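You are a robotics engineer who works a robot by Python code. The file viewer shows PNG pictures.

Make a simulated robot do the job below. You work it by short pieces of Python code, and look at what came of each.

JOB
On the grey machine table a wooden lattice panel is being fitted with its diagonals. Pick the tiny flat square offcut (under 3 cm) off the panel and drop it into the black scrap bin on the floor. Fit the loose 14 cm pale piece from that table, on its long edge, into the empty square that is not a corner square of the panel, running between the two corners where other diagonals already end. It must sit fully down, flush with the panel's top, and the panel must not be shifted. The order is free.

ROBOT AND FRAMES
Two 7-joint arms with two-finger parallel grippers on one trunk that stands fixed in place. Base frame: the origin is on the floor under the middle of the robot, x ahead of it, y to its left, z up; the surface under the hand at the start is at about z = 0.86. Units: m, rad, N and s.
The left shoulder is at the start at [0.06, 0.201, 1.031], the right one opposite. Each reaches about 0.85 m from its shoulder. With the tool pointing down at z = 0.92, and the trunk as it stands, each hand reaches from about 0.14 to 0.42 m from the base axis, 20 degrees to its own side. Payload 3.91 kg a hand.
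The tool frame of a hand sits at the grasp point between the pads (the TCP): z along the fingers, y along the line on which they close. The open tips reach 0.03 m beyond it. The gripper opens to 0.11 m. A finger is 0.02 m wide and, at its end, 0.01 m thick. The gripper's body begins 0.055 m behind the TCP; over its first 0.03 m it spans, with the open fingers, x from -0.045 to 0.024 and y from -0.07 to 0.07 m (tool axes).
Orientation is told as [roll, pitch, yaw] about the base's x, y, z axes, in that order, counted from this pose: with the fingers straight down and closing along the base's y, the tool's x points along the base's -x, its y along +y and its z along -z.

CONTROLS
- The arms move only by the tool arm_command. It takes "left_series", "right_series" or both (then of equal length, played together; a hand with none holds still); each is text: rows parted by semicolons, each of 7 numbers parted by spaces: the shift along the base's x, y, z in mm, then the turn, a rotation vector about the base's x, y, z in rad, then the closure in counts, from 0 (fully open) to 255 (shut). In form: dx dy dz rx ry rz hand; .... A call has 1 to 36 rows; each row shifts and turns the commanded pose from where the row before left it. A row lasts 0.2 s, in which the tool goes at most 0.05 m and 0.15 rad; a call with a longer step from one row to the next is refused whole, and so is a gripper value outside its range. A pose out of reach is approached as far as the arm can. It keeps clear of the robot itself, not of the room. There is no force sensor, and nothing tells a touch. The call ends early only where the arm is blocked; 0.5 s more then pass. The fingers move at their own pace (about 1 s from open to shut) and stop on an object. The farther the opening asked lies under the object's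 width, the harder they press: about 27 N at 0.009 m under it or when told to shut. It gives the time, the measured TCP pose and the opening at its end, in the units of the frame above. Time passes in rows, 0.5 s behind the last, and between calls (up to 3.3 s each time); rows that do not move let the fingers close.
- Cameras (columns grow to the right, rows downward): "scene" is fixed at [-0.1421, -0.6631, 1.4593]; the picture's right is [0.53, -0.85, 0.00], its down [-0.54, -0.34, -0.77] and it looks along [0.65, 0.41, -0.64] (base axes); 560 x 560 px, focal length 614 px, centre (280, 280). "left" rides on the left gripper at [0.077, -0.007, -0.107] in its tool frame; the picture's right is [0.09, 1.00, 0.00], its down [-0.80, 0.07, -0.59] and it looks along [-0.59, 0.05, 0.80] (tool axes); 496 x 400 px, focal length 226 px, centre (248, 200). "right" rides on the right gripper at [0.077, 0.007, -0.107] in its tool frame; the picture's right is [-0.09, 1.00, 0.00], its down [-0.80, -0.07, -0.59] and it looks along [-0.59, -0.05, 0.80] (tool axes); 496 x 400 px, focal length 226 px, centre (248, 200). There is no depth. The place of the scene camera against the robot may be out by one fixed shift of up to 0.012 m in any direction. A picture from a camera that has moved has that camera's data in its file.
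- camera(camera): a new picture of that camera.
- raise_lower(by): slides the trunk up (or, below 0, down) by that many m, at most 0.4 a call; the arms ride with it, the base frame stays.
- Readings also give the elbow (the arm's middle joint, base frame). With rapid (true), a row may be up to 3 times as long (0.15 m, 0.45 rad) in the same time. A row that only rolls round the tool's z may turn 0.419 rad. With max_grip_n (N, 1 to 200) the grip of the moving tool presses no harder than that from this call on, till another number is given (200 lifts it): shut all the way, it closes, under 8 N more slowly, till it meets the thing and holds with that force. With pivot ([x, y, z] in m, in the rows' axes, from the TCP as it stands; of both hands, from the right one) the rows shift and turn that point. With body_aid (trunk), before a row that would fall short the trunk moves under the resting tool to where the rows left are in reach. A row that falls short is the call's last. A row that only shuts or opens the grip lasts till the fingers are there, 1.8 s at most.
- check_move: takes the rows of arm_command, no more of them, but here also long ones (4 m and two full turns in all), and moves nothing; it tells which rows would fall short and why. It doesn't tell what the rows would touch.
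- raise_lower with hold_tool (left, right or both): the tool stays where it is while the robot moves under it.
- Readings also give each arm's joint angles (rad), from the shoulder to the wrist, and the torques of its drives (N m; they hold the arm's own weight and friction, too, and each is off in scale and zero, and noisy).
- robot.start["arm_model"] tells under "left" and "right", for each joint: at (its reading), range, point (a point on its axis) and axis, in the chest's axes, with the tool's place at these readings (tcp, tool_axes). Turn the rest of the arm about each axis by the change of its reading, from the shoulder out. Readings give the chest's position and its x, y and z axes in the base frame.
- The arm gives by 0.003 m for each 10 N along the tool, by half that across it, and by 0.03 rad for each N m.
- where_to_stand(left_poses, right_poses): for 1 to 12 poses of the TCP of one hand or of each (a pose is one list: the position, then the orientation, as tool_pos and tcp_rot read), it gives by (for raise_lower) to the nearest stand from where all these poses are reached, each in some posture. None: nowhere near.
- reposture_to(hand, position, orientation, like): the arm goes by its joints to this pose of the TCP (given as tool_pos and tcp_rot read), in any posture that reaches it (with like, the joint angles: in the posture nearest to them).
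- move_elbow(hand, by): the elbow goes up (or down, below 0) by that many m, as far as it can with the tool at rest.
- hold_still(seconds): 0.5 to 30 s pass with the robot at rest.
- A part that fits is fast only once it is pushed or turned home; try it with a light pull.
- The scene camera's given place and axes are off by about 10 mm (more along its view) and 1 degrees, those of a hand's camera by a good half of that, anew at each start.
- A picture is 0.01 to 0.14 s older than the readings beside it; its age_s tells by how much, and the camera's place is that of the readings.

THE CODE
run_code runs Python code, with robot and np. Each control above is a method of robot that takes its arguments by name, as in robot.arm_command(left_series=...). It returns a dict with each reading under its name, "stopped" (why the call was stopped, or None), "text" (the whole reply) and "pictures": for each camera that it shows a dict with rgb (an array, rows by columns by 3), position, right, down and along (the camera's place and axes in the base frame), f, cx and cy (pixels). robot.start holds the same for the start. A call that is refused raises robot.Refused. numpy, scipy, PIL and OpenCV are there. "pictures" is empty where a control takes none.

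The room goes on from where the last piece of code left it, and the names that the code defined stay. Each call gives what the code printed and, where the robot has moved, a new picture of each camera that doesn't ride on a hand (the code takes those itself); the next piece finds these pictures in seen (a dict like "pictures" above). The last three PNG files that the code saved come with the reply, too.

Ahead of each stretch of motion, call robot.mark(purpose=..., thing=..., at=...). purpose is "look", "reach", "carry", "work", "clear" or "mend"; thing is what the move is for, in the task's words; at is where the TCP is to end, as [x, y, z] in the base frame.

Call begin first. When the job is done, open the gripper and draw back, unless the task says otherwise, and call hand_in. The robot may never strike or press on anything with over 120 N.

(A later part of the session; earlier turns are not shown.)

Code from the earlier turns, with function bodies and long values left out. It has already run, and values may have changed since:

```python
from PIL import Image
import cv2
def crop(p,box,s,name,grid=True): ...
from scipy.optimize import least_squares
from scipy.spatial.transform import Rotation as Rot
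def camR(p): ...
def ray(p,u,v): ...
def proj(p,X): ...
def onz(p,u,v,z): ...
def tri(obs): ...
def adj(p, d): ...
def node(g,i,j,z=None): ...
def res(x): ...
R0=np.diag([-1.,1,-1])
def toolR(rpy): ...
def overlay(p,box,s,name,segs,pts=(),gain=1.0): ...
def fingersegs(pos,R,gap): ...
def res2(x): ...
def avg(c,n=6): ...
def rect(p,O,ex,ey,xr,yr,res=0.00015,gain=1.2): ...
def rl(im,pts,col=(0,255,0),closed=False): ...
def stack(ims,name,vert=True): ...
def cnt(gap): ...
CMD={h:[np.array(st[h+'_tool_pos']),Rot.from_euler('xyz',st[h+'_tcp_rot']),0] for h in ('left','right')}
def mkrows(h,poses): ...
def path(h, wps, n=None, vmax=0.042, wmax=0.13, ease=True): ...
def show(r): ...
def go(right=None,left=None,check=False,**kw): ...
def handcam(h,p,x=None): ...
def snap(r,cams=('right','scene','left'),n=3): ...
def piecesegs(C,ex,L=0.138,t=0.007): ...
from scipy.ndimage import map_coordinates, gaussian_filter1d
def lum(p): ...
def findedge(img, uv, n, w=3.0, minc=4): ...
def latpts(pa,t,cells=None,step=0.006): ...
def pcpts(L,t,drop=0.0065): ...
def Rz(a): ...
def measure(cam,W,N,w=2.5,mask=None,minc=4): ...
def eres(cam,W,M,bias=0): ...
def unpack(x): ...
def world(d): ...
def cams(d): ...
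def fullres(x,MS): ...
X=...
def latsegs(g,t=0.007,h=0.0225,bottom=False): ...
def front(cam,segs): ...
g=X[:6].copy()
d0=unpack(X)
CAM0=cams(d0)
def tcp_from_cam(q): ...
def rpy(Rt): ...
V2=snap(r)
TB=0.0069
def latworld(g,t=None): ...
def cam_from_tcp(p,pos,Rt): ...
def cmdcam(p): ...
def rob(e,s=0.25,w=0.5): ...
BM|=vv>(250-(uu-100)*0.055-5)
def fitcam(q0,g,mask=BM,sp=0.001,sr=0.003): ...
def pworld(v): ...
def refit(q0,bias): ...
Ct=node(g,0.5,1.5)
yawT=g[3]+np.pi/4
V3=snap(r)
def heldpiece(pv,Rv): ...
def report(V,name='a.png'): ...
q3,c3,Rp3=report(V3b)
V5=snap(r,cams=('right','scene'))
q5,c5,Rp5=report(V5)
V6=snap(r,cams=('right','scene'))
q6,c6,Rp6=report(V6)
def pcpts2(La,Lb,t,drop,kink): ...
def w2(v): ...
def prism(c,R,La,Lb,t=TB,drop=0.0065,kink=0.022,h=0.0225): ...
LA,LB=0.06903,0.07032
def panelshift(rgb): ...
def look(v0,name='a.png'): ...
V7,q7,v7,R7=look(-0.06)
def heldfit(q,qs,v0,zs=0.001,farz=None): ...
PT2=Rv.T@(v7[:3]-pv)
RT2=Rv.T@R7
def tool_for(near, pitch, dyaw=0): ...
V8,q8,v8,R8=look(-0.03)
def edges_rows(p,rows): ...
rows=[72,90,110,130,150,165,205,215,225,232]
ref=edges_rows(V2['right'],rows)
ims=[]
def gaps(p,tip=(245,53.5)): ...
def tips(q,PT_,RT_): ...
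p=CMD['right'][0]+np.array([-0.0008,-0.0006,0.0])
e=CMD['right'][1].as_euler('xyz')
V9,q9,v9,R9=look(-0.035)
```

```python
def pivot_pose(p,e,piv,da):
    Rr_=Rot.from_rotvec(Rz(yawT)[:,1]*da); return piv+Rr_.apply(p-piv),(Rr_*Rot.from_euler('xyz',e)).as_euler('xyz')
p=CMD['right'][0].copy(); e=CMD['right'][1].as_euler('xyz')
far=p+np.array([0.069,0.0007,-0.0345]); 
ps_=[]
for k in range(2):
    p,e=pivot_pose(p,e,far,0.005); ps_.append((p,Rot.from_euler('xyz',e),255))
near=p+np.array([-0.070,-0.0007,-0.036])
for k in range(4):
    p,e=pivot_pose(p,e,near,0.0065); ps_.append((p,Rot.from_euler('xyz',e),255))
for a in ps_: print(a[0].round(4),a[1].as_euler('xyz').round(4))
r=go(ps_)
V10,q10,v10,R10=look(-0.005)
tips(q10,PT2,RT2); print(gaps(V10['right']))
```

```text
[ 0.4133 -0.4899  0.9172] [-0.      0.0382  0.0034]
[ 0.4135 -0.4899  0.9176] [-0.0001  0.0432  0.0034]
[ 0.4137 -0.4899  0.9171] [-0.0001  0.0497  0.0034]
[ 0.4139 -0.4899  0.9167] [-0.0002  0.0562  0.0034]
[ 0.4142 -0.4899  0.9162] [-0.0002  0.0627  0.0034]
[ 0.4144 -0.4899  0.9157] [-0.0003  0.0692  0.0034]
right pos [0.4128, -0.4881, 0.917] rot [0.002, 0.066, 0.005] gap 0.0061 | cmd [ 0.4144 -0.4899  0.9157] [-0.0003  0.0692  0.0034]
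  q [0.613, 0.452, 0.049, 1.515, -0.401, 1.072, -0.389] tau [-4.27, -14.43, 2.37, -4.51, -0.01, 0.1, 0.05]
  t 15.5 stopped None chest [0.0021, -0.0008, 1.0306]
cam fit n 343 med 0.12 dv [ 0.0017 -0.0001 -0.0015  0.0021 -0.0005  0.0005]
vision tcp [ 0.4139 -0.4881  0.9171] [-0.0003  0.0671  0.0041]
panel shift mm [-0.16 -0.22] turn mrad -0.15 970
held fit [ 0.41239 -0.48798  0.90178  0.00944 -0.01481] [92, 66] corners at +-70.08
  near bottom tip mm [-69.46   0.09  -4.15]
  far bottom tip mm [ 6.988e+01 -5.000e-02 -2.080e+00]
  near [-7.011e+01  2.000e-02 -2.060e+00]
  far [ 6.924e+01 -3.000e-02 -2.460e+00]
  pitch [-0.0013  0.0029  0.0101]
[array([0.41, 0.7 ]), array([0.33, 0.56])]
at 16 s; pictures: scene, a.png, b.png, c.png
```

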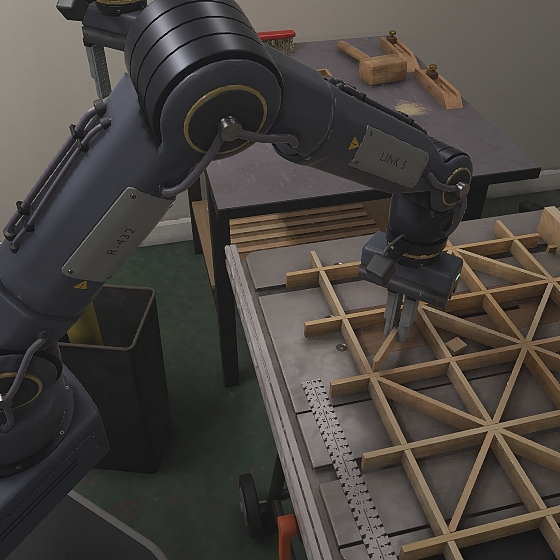

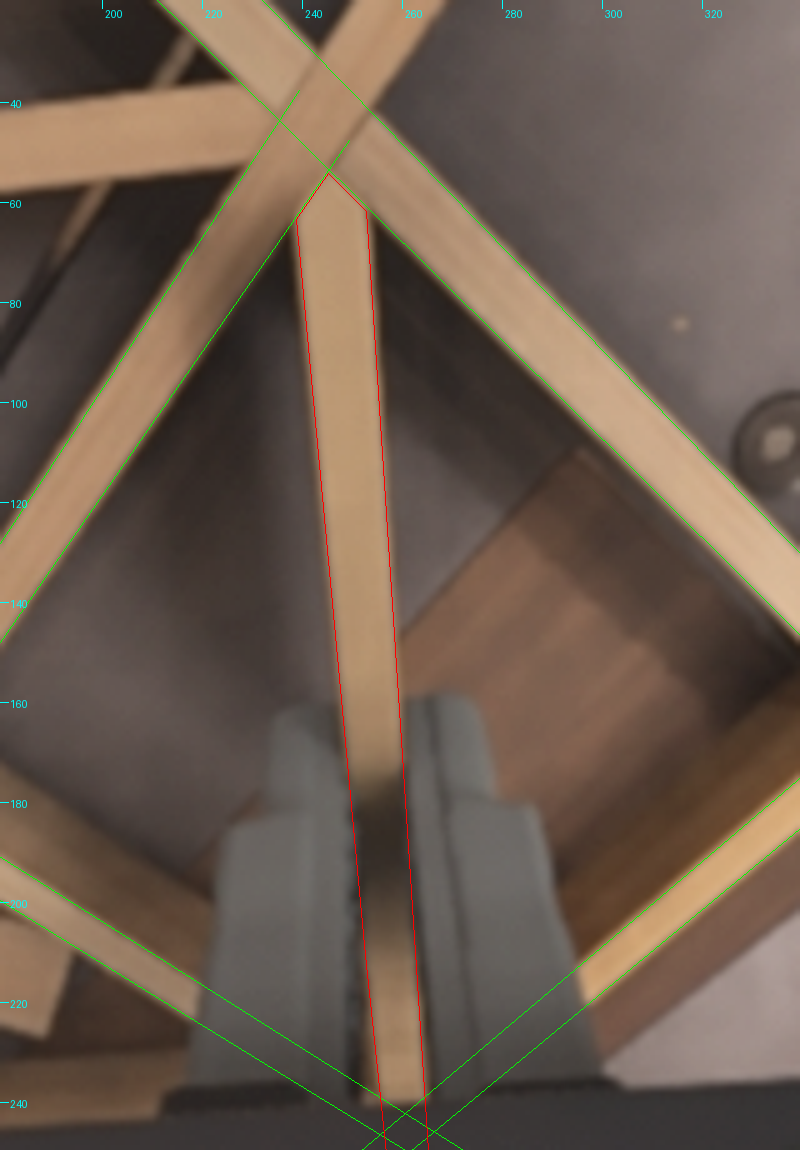

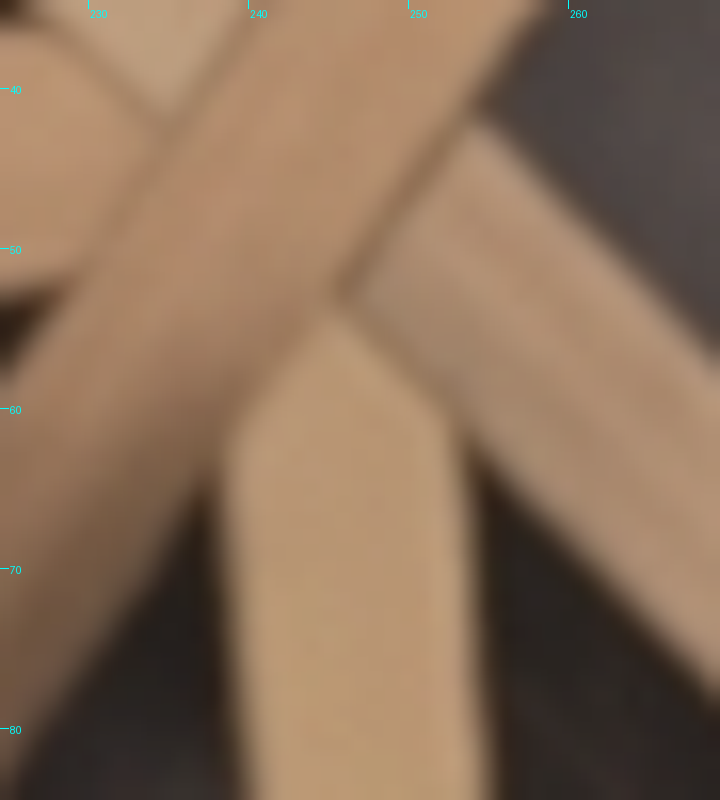

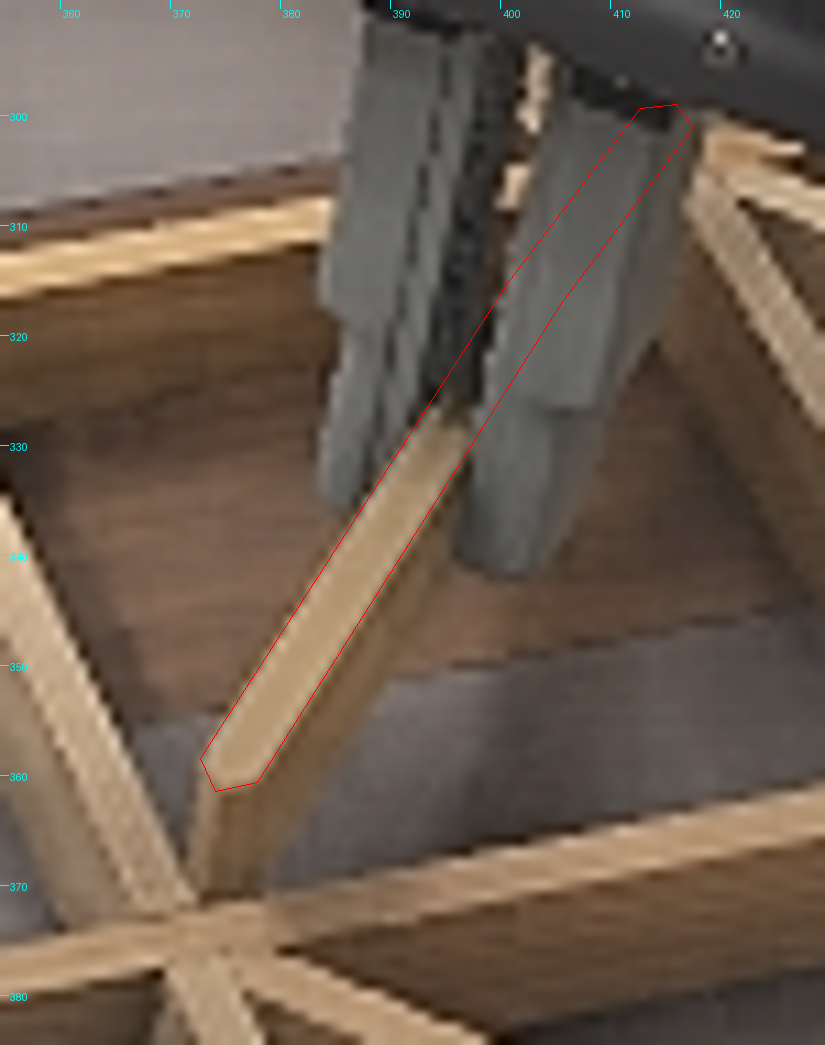

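```python
p=CMD['right'][0]+np.array([0.0009,0.0002,-0.0206]); e=CMD['right'][1].as_euler('xyz')+np.array([0,0.003,0])
robot.mark(purpose='carry',thing='pale piece fully down into the square',at=[0.4142,-0.4881,0.8965])
r=go(path('right',[(p,e,255)],n=7))
V11,q11,v11,R11=look(0.0)
tips(q11,PT2,RT2); print(gaps(V11['right']))
```

```text
right pos [0.414, -0.4894, 0.8968] rot [0.002, 0.076, 0.006] gap 0.0061 | cmd [ 0.4153 -0.4897  0.8951] [-0.0003  0.0722  0.0034]
  q [0.614, 0.492, 0.038, 1.522, -0.414, 1.033, -0.377] tau [-4.24, -14.02, 2.16, -4.71, -0.02, -0.02, 0.0]
  t 17.2 stopped None chest [0.0021, -0.0007, 1.0306]
cam fit n 256 med 0.113 dv [ 0.0015  0.0006 -0.0016 -0.0023  0.0008  0.003 ]
vision tcp [ 0.4148 -0.4882  0.8966] [-0.0023  0.0747  0.0053]
panel shift mm [-0.25 -0.46] turn mrad -0.66 970
held fit [ 0.41324 -0.48822  0.88069  0.01004  0.01669] [90, 66] corners at +-70.08
  near bottom tip mm [-69.32  -0.2  -23.06]
  far bottom tip mm [ 70.01  -0.27 -25.38]
  near [-69.51  -0.31 -21.98]
  far [ 69.83  -0.18 -23.44]
  pitch [-0.0033  0.0105  0.0114]
[array([0.83, 1.32]), array([0.88, 1.37])]
at 17 s; pictures: scene, a.png, b.png, c.png
```

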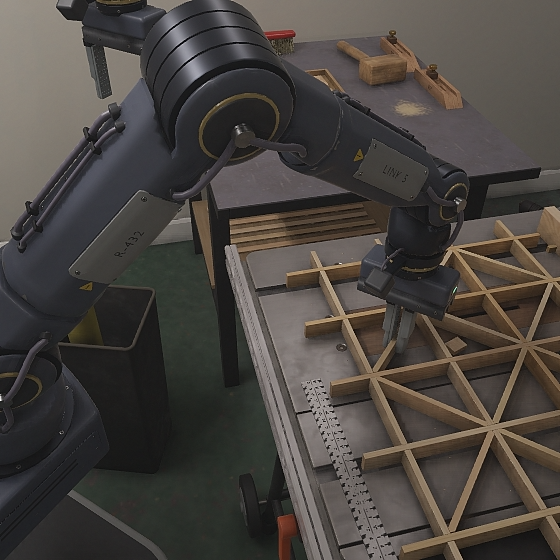

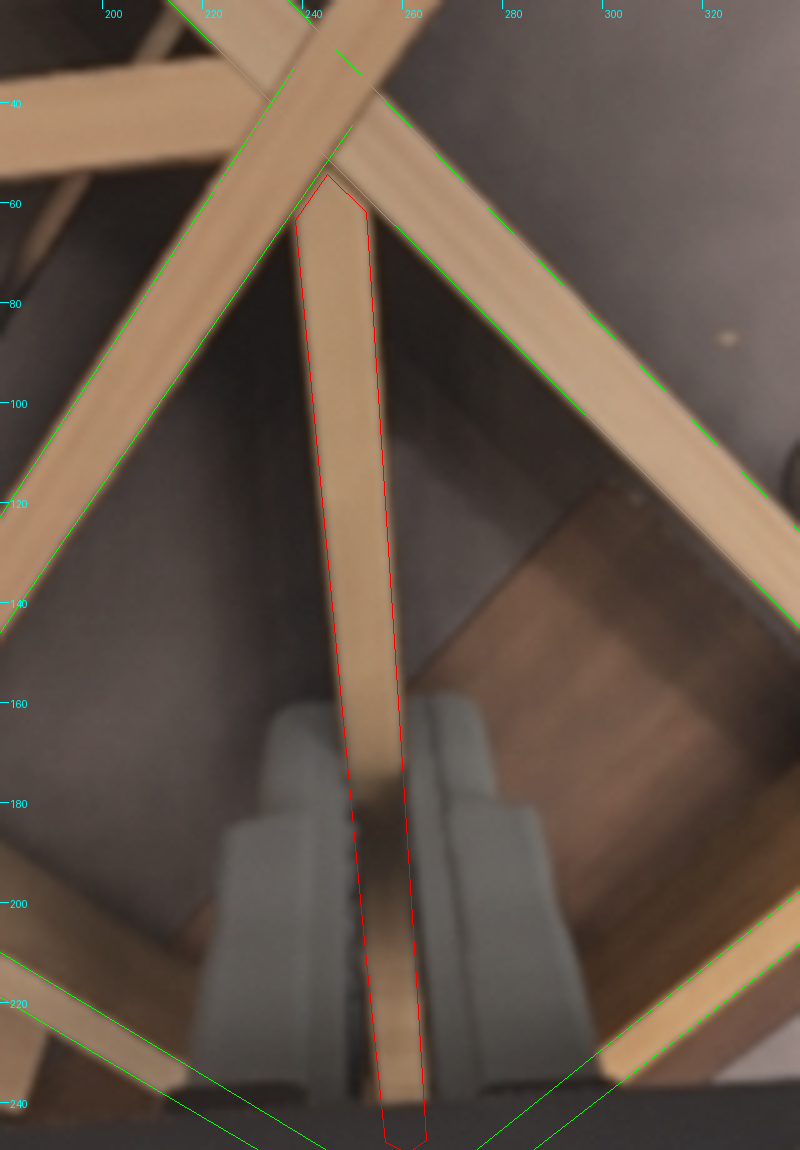

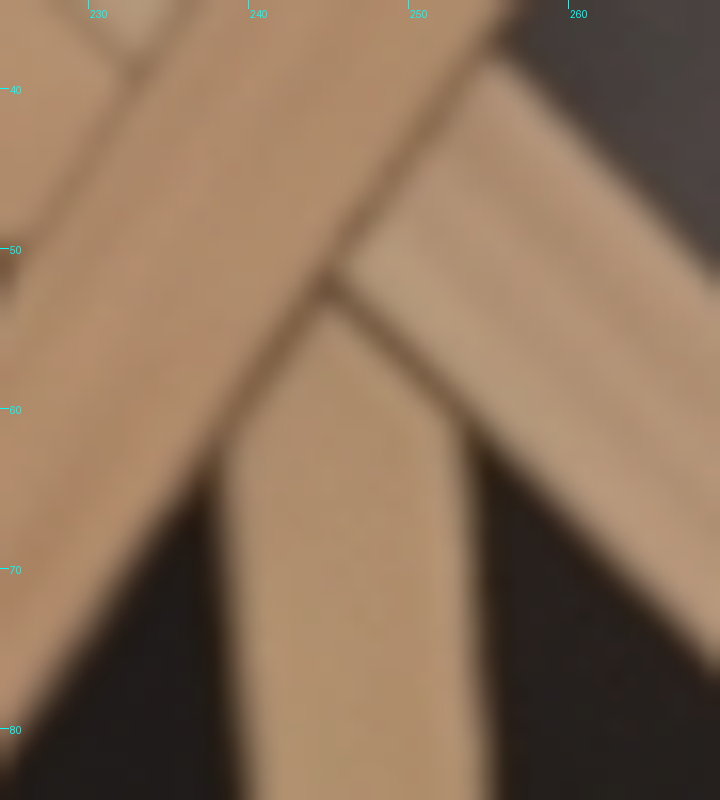

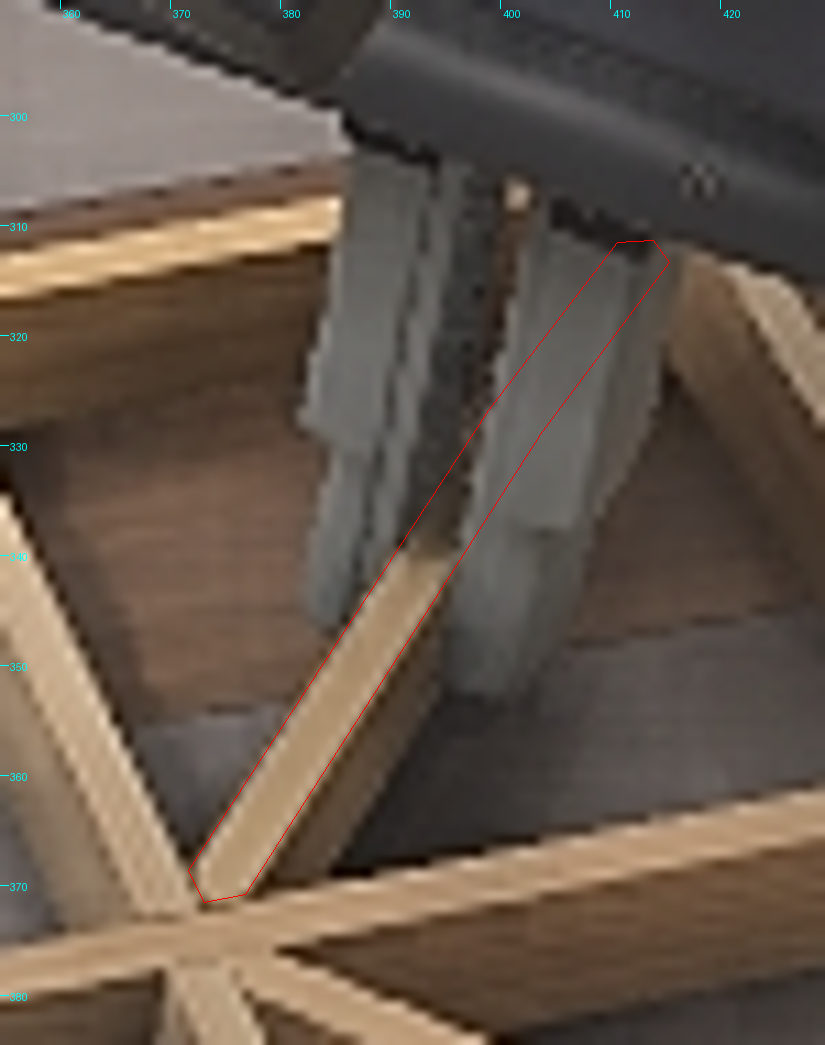

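```python
def ocpts(v):
    cx,cy,cz,yaw,a,b=v; pts=[];nn=[]
    for s in (-1,1):
        for u in np.linspace(-0.7,0.7,10):
            pts.append((u*a/2,s*b/2,0)); nn.append((0,s,0)); pts.append((s*a/2,u*b/2,0)); nn.append((s,0,0))
    R=Rz(yaw); return np.array(pts)@R.T+[cx,cy,cz],np.array(nn,float)@R.T
def ocsegs(v):
    cx,cy,cz,yaw,a,b=v; R=Rz(yaw); c=[np.array([cx,cy,cz])+R@np.array([sx*a/2,sy*b/2,0]) for sx,sy in ((1,1),(1,-1),(-1,-1),(-1,1))]
    return [(c[i],c[(i+1)%4],(255,0,0)) for i in range(4)]
vo=np.array([0.4605,-0.5565,0.865,-0.435,0.024,0.018]); CO=[(CAM0[0],'scene'),(CAM0[1],'right'),(q3,'right'),(q5,'right')]
for w in (3,2,1.5):
    Ms=[measure(q,*ocpts(vo),w=w) for q,_ in CO]
    vo=least_squares(lambda v:np.concatenate([rob(eres(q,ocpts(v)[0],M,d0['bias'][c])) for (q,c),M in zip(CO,Ms)]),vo,x_scale=1e-3).x
print(vo.round(4),[len(m) for m in Ms])
overlay(q5,(130,165,230,245),10,'a.png',ocsegs(vo),gain=1.3)
overlay(CAM0[0],(435,325,475,365),20,'b.png',ocsegs(vo),gain=1.3)
def clear(cx,cy,yaw,gap):
    R=Rz(yaw); out=[]
    pts=np.array([[sx*0.01,sy*(gap/2+0.01),0] for sx in (-1,1) for sy in (-1,1)])@R.T+[cx,cy,g[2]]
    l=(pts-g[:3])@Rz(g[3]); pa=g[4]
    return np.round(1000*np.array([(l[:,0]-pa-0.0035).min(),(l[:,1]+2*pa-0.0035).min(),(-(l[:,0]+l[:,1])/2**.5-0.0035).min()]),1)
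for gp in (0.026,0.028,0.03): print(gp,clear(vo[0],vo[1],vo[3],gp))
```

```text
[ 0.4598 -0.5569  0.8659 -0.4474  0.0231  0.0181] [40, 40, 19, 25]
0.026 [8.2 7.9 6.3]
0.028 [7.9 6.9 5.9]
0.03 [7.6 6.  5.5]
at 17 s; pictures: a.png, b.png
```

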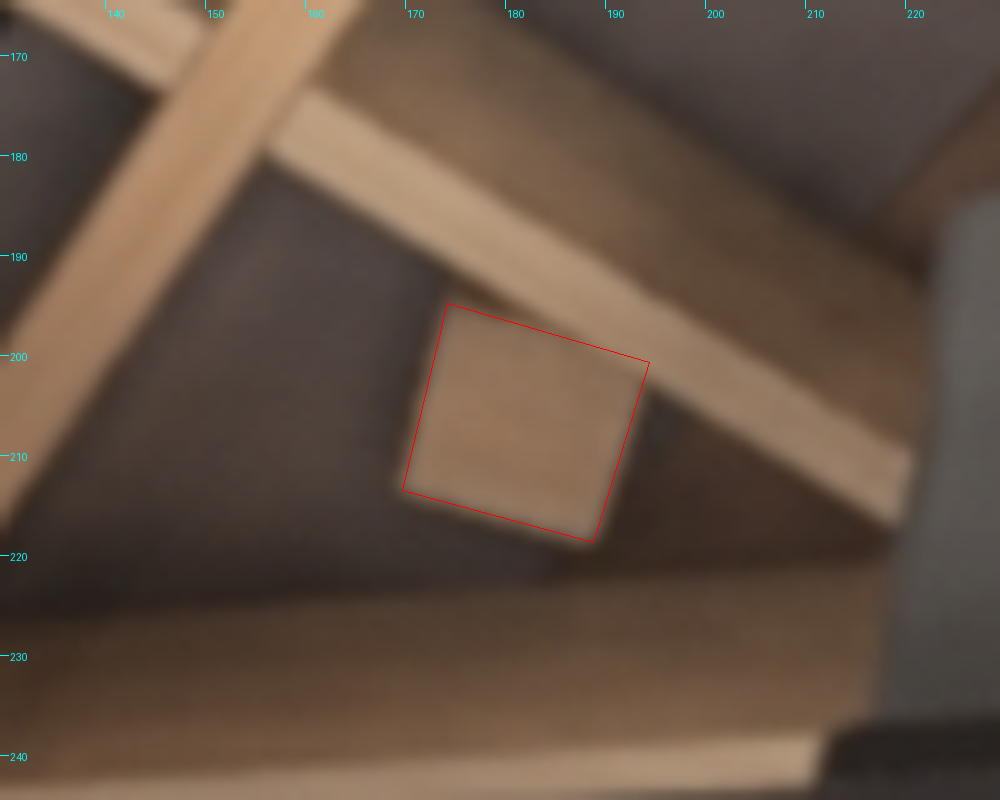

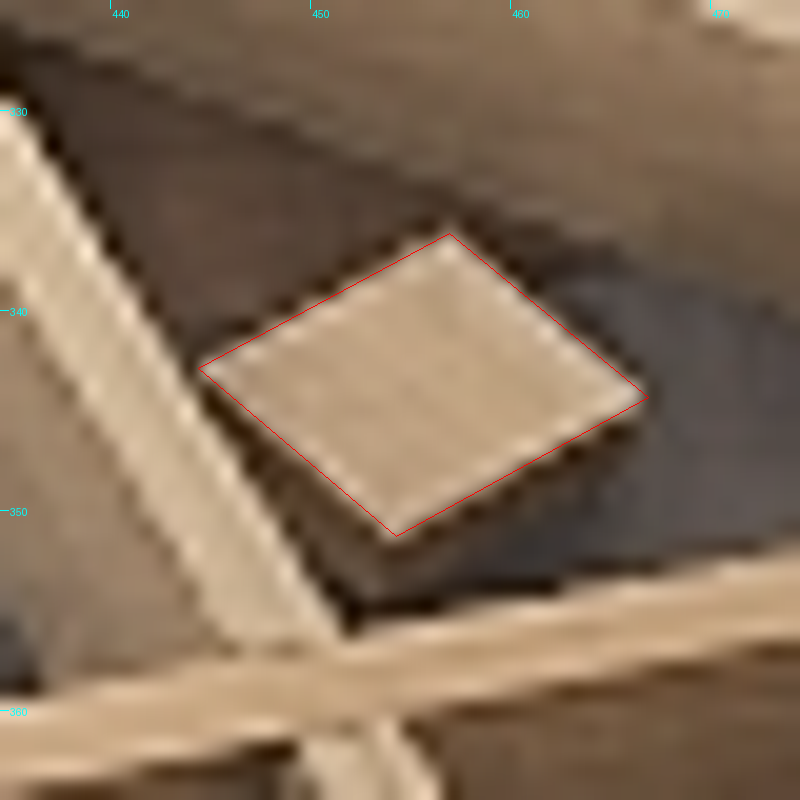

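```python
p=CMD['right'][0].copy(); e=CMD['right'][1].as_euler('xyz'); cg=cnt(0.029)
robot.mark(purpose='clear',thing='fitted pale piece',at=[0.415,-0.489,0.928])
a=[(p,CMD['right'][1],cg)]
r=go(a+[(p+[0.0003,0,0.008],CMD['right'][1],cg),(p+[0.001,0,0.022],CMD['right'][1],cg),(p+[0.002,-0.002,0.034],Rot.from_euler('xyz',e*[1,0.85,1]),cg)])
tg=np.array([vo[0]+0.0009,vo[1]-0.0016,0.920])
robot.mark(purpose='reach',thing='tiny flat square offcut',at=[0.4598,-0.5569,0.891])
r=go(path('right',[(tg+[-0.010,0.014,0.010],[0,0.01,vo[3]+0.08],cg),(tg,[0,-0.002,vo[3]],cg)],n=6))
V12=snap(r,cams=('right','scene'))
m=BM.copy().astype(np.uint8)
cv2.fillPoly(m,[np.array([(205,155),(300,150),(335,245),(180,250)])],1)
q12=fitcam(cmdcam(V12['right']),g,mask=m>0,sp=0.002,sr=0.005); pv,Rv=tcp_from_cam(q12); print('vision tcp',pv.round(4),rpy(Rv).round(4))
print('tips centre',(pv+Rv@[0,0,0.03]).round(4),clear(pv[0],pv[1],rpy(Rv)[2],r['right_finger_gap']))
panelshift(V12['scene']['rgb'])
fit=piecesegs(Ct+Rz(yawT)@[0,0,0],Rz(yawT)[:,0],0.1394,TB)
overlay(q12,(120,0,496,250),4,'a.png',front(q12,latsegs(g,d0['t']))+ocsegs(vo),gain=1.3)
overlay(dict(CAM0[0],rgb=V12['scene']['rgb']),(340,270,490,390),8,'b.png',[],gain=1.3)
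```

```text
right pos [0.4161, -0.4909, 0.9301] rot [-0.002, 0.066, 0.006] gap 0.029 | cmd [ 0.4173 -0.4917  0.9291] [-0.0003  0.0614  0.0034]
  q [0.602, 0.438, 0.047, 1.489, -0.394, 1.11, -0.396] tau [-3.75, -14.13, 2.28, -4.57, 0.02, 0.09, -0.05]
  t 19.1 stopped None chest [0.0021, -0.0008, 1.0306]
right pos [0.4606, -0.557, 0.9187] rot [0.004, 0.003, -0.445] gap 0.029 | cmd [ 0.4607 -0.5585  0.92  ] [ 0.     -0.002  -0.4474]
  q [0.632, 0.611, -0.026, 1.171, -0.281, 1.155, -0.119] tau [-4.82, -16.98, 1.96, -5.29, -0.02, -0.07, -0.05]
  t 20.9 stopped None chest [0.0021, -0.0009, 1.0307]
cam fit n 433 med 0.158 dv [ 0.0032 -0.0003 -0.0012 -0.0033 -0.0009  0.0006]
vision tcp [ 0.4612 -0.555   0.9206] [ 0.0006  0.0012 -0.4464]
tips centre [ 0.4612 -0.5549  0.8906] [7.4 8.8 4.2]
panel shift mm [-0.33 -0.58] turn mrad -1.41 934
at 21 s; pictures: scene, a.png, b.png
```

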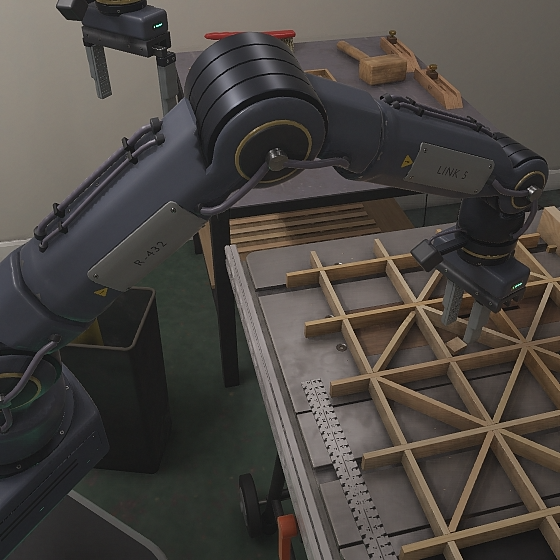

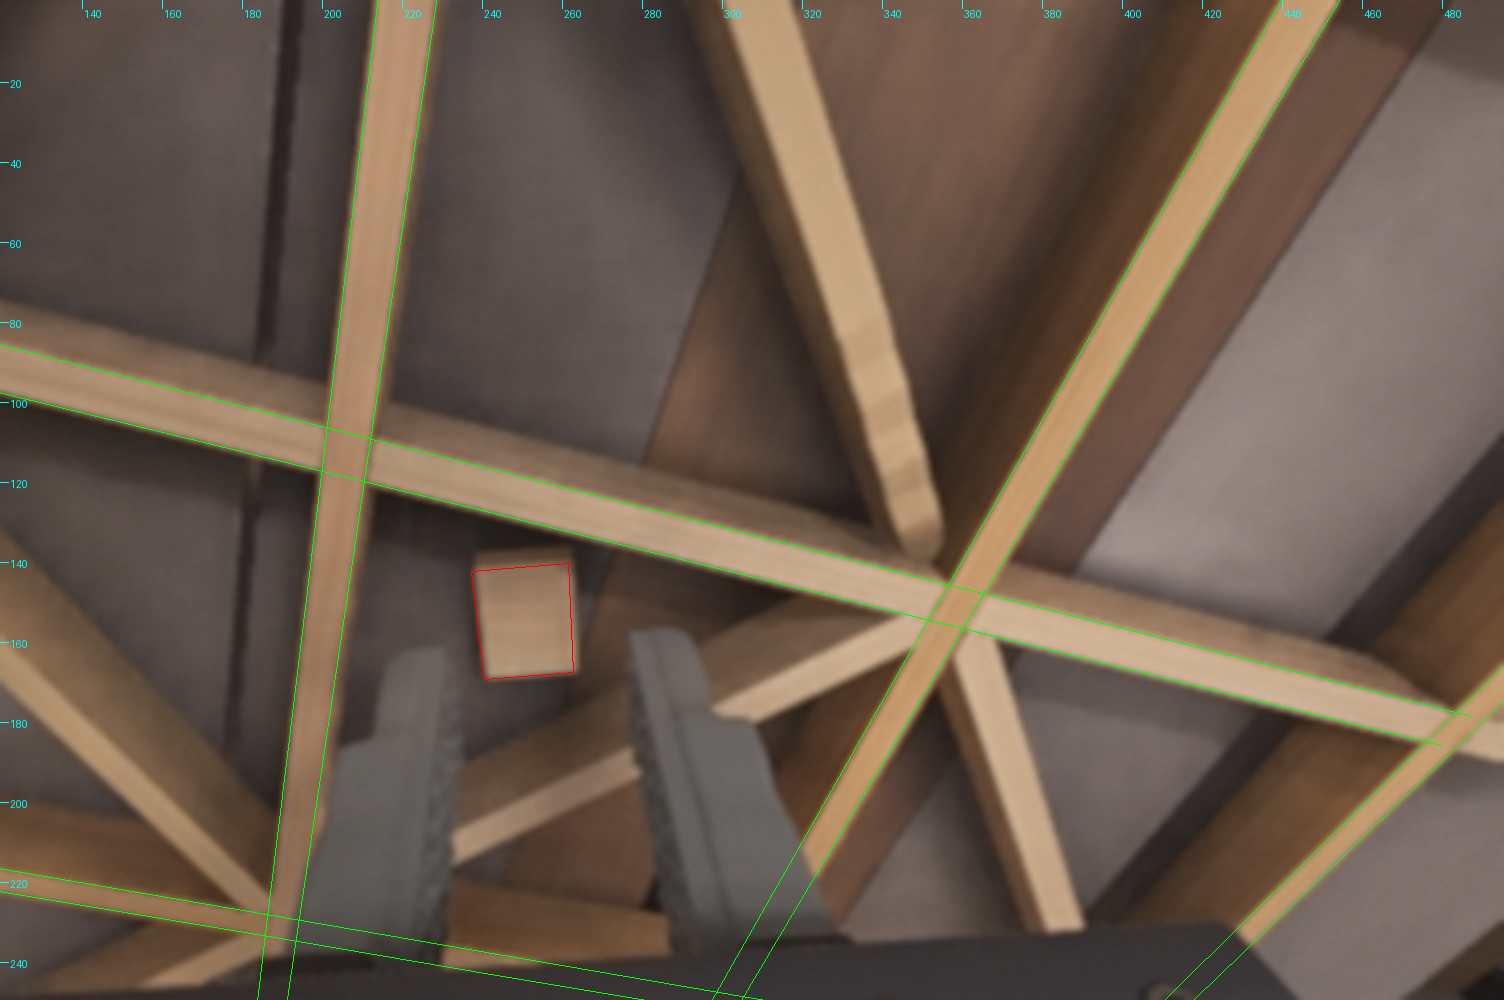

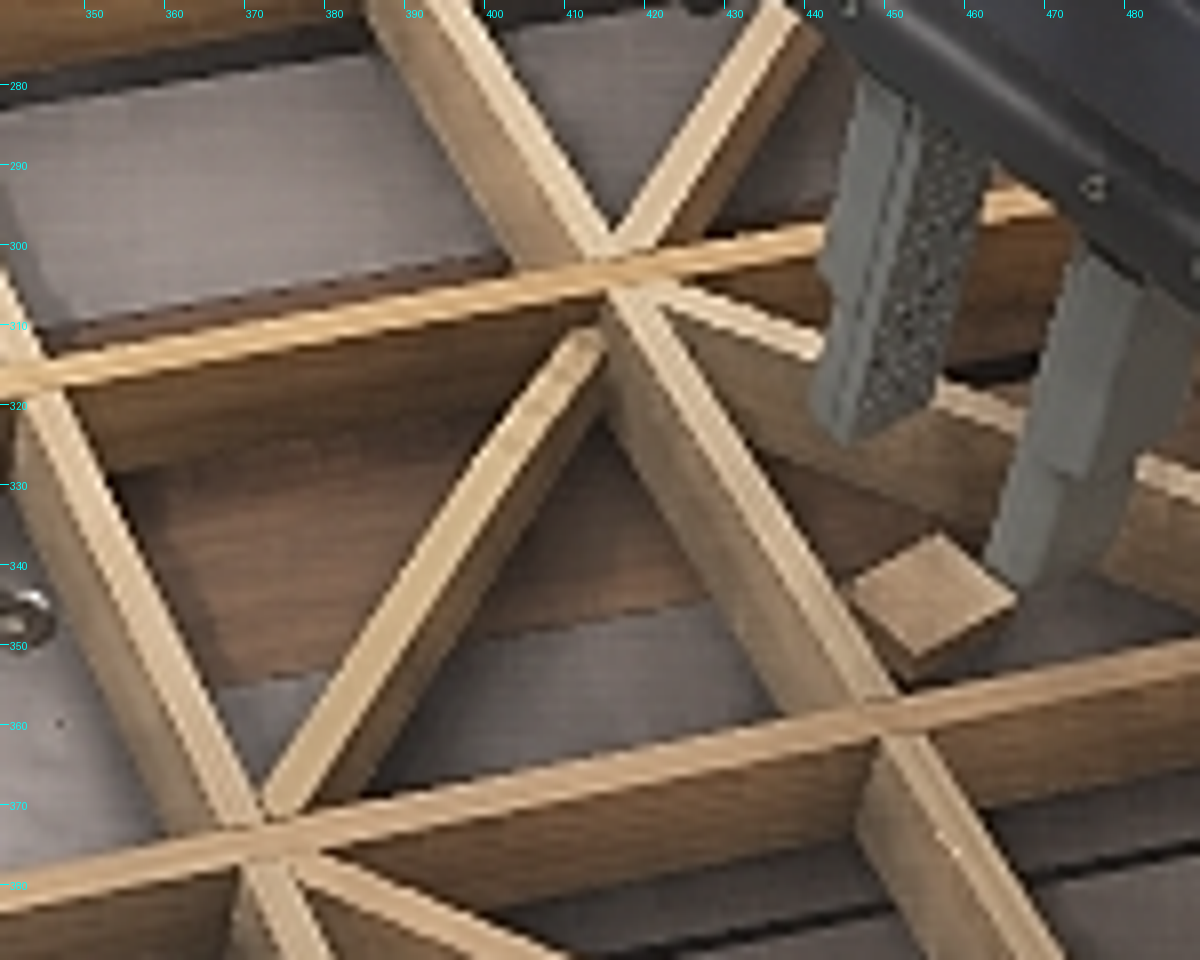

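```python
p=CMD['right'][0].copy(); tg=np.array([p[0]-0.0006,p[1]-0.0008,0.8903])
ps_=path('right',[(tg,[0,-0.002,vo[3]],cg)],n=5)
r=go(ps_+[(tg,ps_[-1][1],cg),(tg,ps_[-1][1],255)],max_grip_n=12)
V13=snap(r,cams=('right','scene'))
q13=fitcam(cmdcam(V13['right']),g,mask=m>0,sp=0.002,sr=0.005); pv,Rv=tcp_from_cam(q13); print('vision tcp',pv.round(4),rpy(Rv).round(4))
panelshift(V13['scene']['rgb'])
overlay(q13,(150,60,400,250),6,'a.png',ocsegs(vo),gain=1.4)
overlay(dict(CAM0[0],rgb=V13['scene']['rgb']),(410,290,500,380),10,'b.png',[],gain=1.4)
```

```text
right pos [0.4587, -0.558, 0.8902] rot [0.001, -0.002, -0.443] gap 0.0174 | cmd [ 0.4601 -0.5593  0.8903] [ 0.     -0.002  -0.4474]
  q [0.646, 0.649, -0.033, 1.201, -0.284, 1.084, -0.12] tau [-4.6, -16.19, 1.93, -5.54, 0.13, 0.04, -0.03]
  t 23.3 stopped None chest [0.0021, -0.0009, 1.0307]
cam fit n 283 med 0.083 dv [ 0.0029 -0.0003 -0.0012 -0.0057  0.0028  0.005 ]
vision tcp [ 0.4601 -0.5563  0.8906] [-0.0048  0.0041 -0.4451]
panel shift mm [-0.3  -0.55] turn mrad -1.28 950
at 23 s; pictures: scene, a.png, b.png
```

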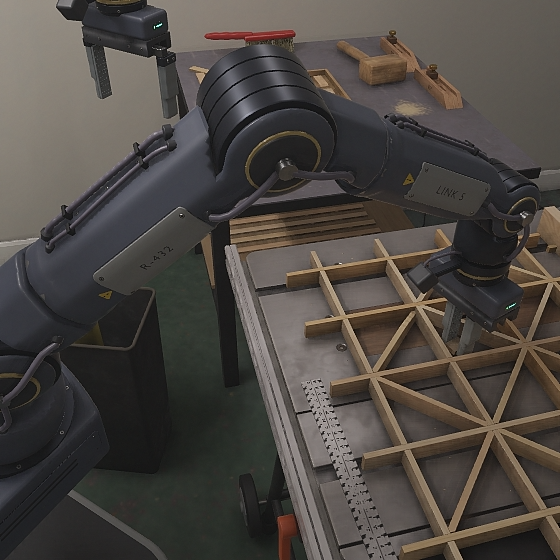

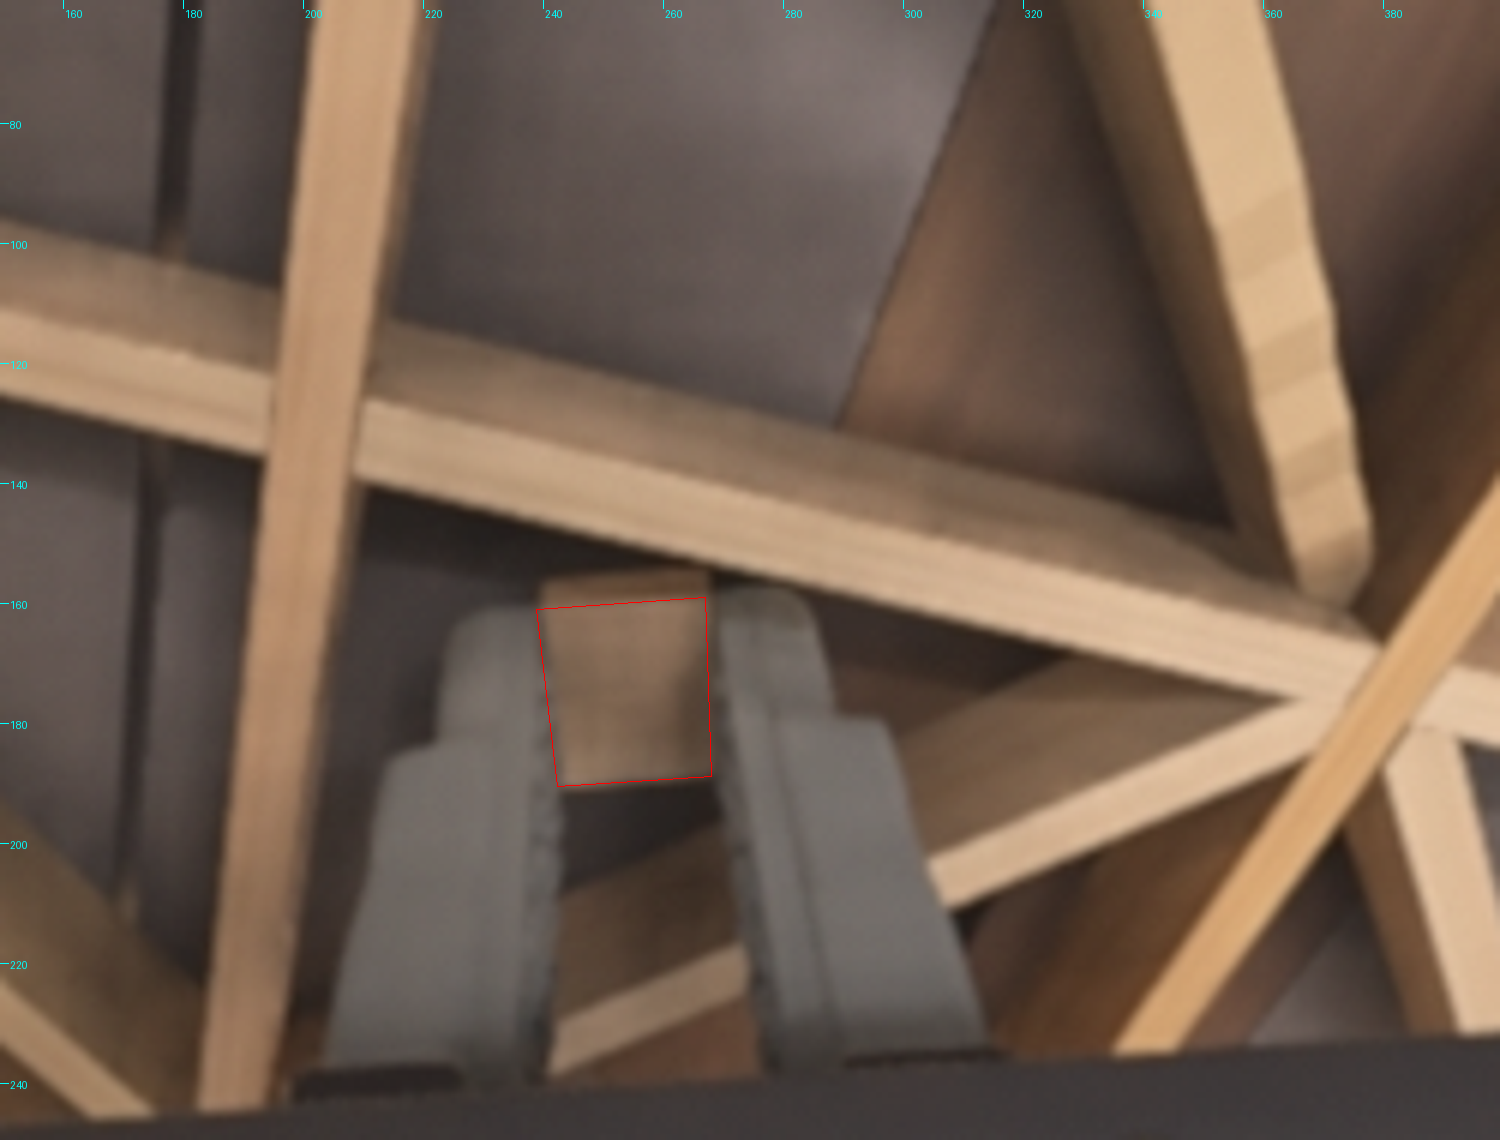

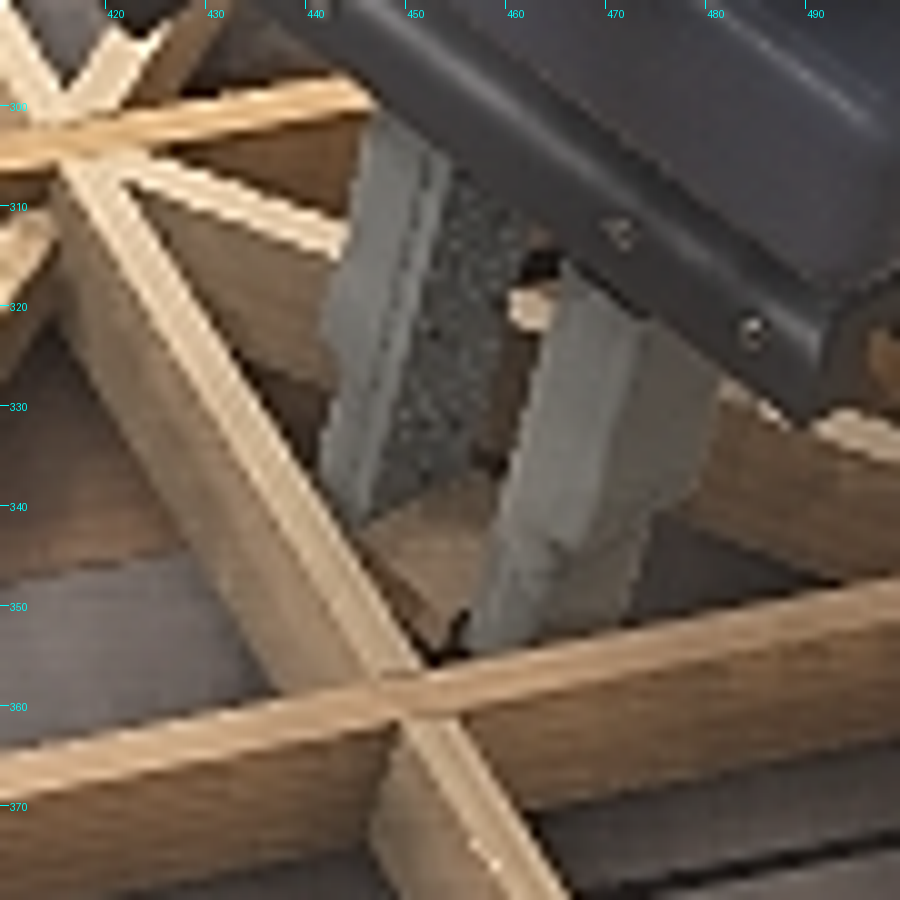

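```python
print('side table corner',tri([(CAM0[0],218,209),(CAM0[2],265.5,195)]))
zt=tri([(CAM0[0],218,209),(CAM0[2],265.5,195)])[0][2]
print([onz(CAM0[0],*uv,zt).round(3) for uv in [(218,209),(540,168),(176,53)]])
print('rail end',tri([(CAM0[0],226,246),(CAM0[2],190,117)]), onz(CAM0[2],180,130,0.85))
print('wall',[onz(CAM0[2],*uv,0).round(2) for uv in [(372,200),(495,135)]])
b=[tri(ob)[0] for ob in ([(CAM0[0],132.5,347),(CAM0[2],301.5,81.5),(CAM0[1],427,96)],[(CAM0[0],154.5,289.5),(CAM0[2],313,141),(CAM0[1],431,145)],[(CAM0[0],54,282),(CAM0[2],390,117)],[(CAM0[0],72.5,290),(CAM0[2],361.7,92)])]
print(np.round(b,3))
p=CMD['right'][0].copy(); e=CMD['right'][1].as_euler('xyz')
DROP=np.array([0.532,0.185,0.68])
wr=[(p+[0,0,0.04],e,255),(p+[0,0.05,0.085],e+[0,0,0.1],255),([0.465,-0.20,0.975],[0,0,0.15],255),([0.49,0.0,0.92],[0,-0.10,0.48],255),([0.52,0.15,0.77],[0,-0.22,0.66],255),(DROP,[0,-0.26,0.68],255)]
psr=path('right',wr); print(len(psr))
psl=path('left',[([0.33,0.34,1.16],[0,0,0.5],0)]); print(len(psl))
psl=psl+[psl[-1]]*(len(psr)-len(psl))
for a,b_ in zip(psr,psl): print(a[0].round(3),a[1].as_euler('xyz').round(2),b_[0].round(3))
rr=go(psr,psl,check=True)
```

```text
side table corner (array([0.68335547, 0.00155551, 0.75765575]), [array([-0.1,  0.1]), array([-0.1,  0.1])])
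[array([0.684, 0.002, 0.758]), array([ 1.199, -0.517,  0.758]), array([1.328, 0.63 , 0.758])]
rail end (array([ 0.48215514, -0.15988363,  0.85164072]), [array([-4. ,  2.3]), array([-2.6,  3.8])]) [ 0.49919932 -0.17364927  0.85      ]
wall [array([1.19, 0.84, 0.  ]), array([0.69, 1.34, 0.  ])]
[[0.458 0.087 0.506]
 [0.627 0.168 0.503]
 [0.53  0.392 0.499]
 [0.452 0.221 0.61 ]]
26
12
[ 0.46  -0.559  0.91 ] [ 0.   -0.   -0.45] [ 0.436 -0.039  1.121]
[ 0.46  -0.559  0.931] [ 0.   -0.   -0.45] [ 0.428 -0.012  1.123]
[ 0.46  -0.546  0.955] [ 0.   -0.   -0.42] [0.419 0.021 1.127]
[ 0.46  -0.518  0.974] [ 0.   -0.   -0.36] [0.409 0.058 1.131]
[ 0.46  -0.489  0.975] [ 0.   -0.   -0.31] [0.397 0.099 1.135]
[ 0.46  -0.456  0.975] [ 0.   -0.   -0.25] [0.386 0.141 1.139]
[ 0.461 -0.419  0.975] [ 0.   -0.   -0.19] [0.374 0.183 1.144]
[ 0.461 -0.377  0.975] [ 0.   -0.   -0.13] [0.363 0.223 1.148]
[ 0.462 -0.332  0.975] [ 0.   -0.   -0.06] [0.352 0.261 1.152]
[ 0.463 -0.286  0.975] [ 0.   -0.    0.01] [0.343 0.294 1.155]
[ 0.464 -0.24   0.975] [ 0.   -0.    0.09] [0.335 0.321 1.158]
[ 0.465 -0.194  0.975] [ 0.   -0.    0.16] [0.33 0.34 1.16]
[ 0.468 -0.148  0.97 ] [ 0.   -0.01  0.24] [0.33 0.34 1.16]
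[ 0.474 -0.102  0.959] [ 0.   -0.03  0.32] [0.33 0.34 1.16]
[ 0.481 -0.058  0.945] [-0.   -0.06  0.39] [0.33 0.34 1.16]
[ 0.487 -0.017  0.928] [ 0.   -0.09  0.46] [0.33 0.34 1.16]
[0.493 0.019 0.91 ] [ 0.   -0.11  0.51] [0.33 0.34 1.16]
[0.499 0.053 0.886] [ 0.   -0.14  0.55] [0.33 0.34 1.16]
[0.505 0.084 0.857] [-0.   -0.16  0.59] [0.33 0.34 1.16]
[0.51  0.111 0.827] [ 0.   -0.18  0.62] [0.33 0.34 1.16]
[0.515 0.133 0.798] [ 0.   -0.2   0.65] [0.33 0.34 1.16]
[0.52 0.15 0.77] [ 0.   -0.22  0.66] [0.33 0.34 1.16]
[0.524 0.163 0.745] [ 0.   -0.23  0.67] [0.33 0.34 1.16]
[0.527 0.173 0.72 ] [ 0.   -0.24  0.68] [0.33 0.34 1.16]
[0.53  0.18  0.698] [ 0.   -0.25  0.68] [0.33 0.34 1.16]
[0.532 0.185 0.68 ] [ 0.   -0.26  0.68] [0.33 0.34 1.16]
every row is in reach
at 23 s; pictures: scene
```

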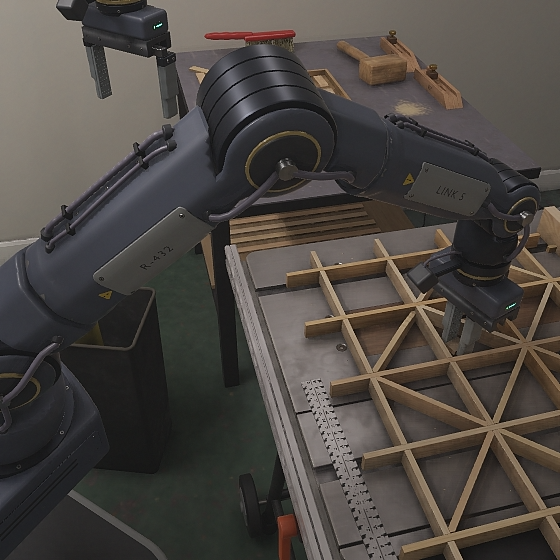

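```python
SHOWL=True
robot.mark(purpose='carry',thing='tiny flat square offcut to the black scrap bin',at=[0.532,0.185,0.68])
r=go(psr,psl)
V14=snap(r,n=2)
qr=cmdcam(V14['right']); ql=handcam('left',V14['left'],X); qs=dict(CAM0[0],rgb=V14['scene']['rgb'])
tip=CMD['right'][0]+CMD['right'][1].as_matrix()@R0@np.array([0,0,0.027]); print(tip)
fall=[(tip,np.array([tip[0],tip[1],0.504]),(255,0,0)),(np.array([tip[0],tip[1],0.504]),np.array([tip[0],tip[1],0.02]),(255,255,0))]
overlay(qr,(0,0,496,280),3,'a.png',fall,gain=1.6)
overlay(ql,(0,0,496,280),3,'b.png',fall,gain=1.6)
```

```text
right pos [0.5321, 0.1877, 0.682] rot [0.004, -0.256, 0.679] gap 0.0173 | cmd [0.532 0.185 0.68 ] [ 0.   -0.26  0.68]
  q [-0.482, 1.6, 0.202, 0.944, -0.799, 0.654, 0.41] tau [-6.2, -19.58, 2.94, -3.85, -0.01, -0.23, -0.03]
left pos [0.3304, 0.3412, 1.1605] rot [-0.003, -0.003, 0.499] gap 0.1101 | cmd [0.33 0.34 1.16] [0.  0.  0.5]
  q [-0.337, -0.138, -0.335, 1.607, -0.396, 1.653, 0.466] tau [-1.97, -2.75, 4.02, -7.68, -0.2, 0.03, -0.04]
  t 29.6 stopped None chest [0.0022, 0.0014, 1.0311]
[0.53739727 0.18936456 0.65390747]
at 30 s; pictures: scene, a.png, b.png
```

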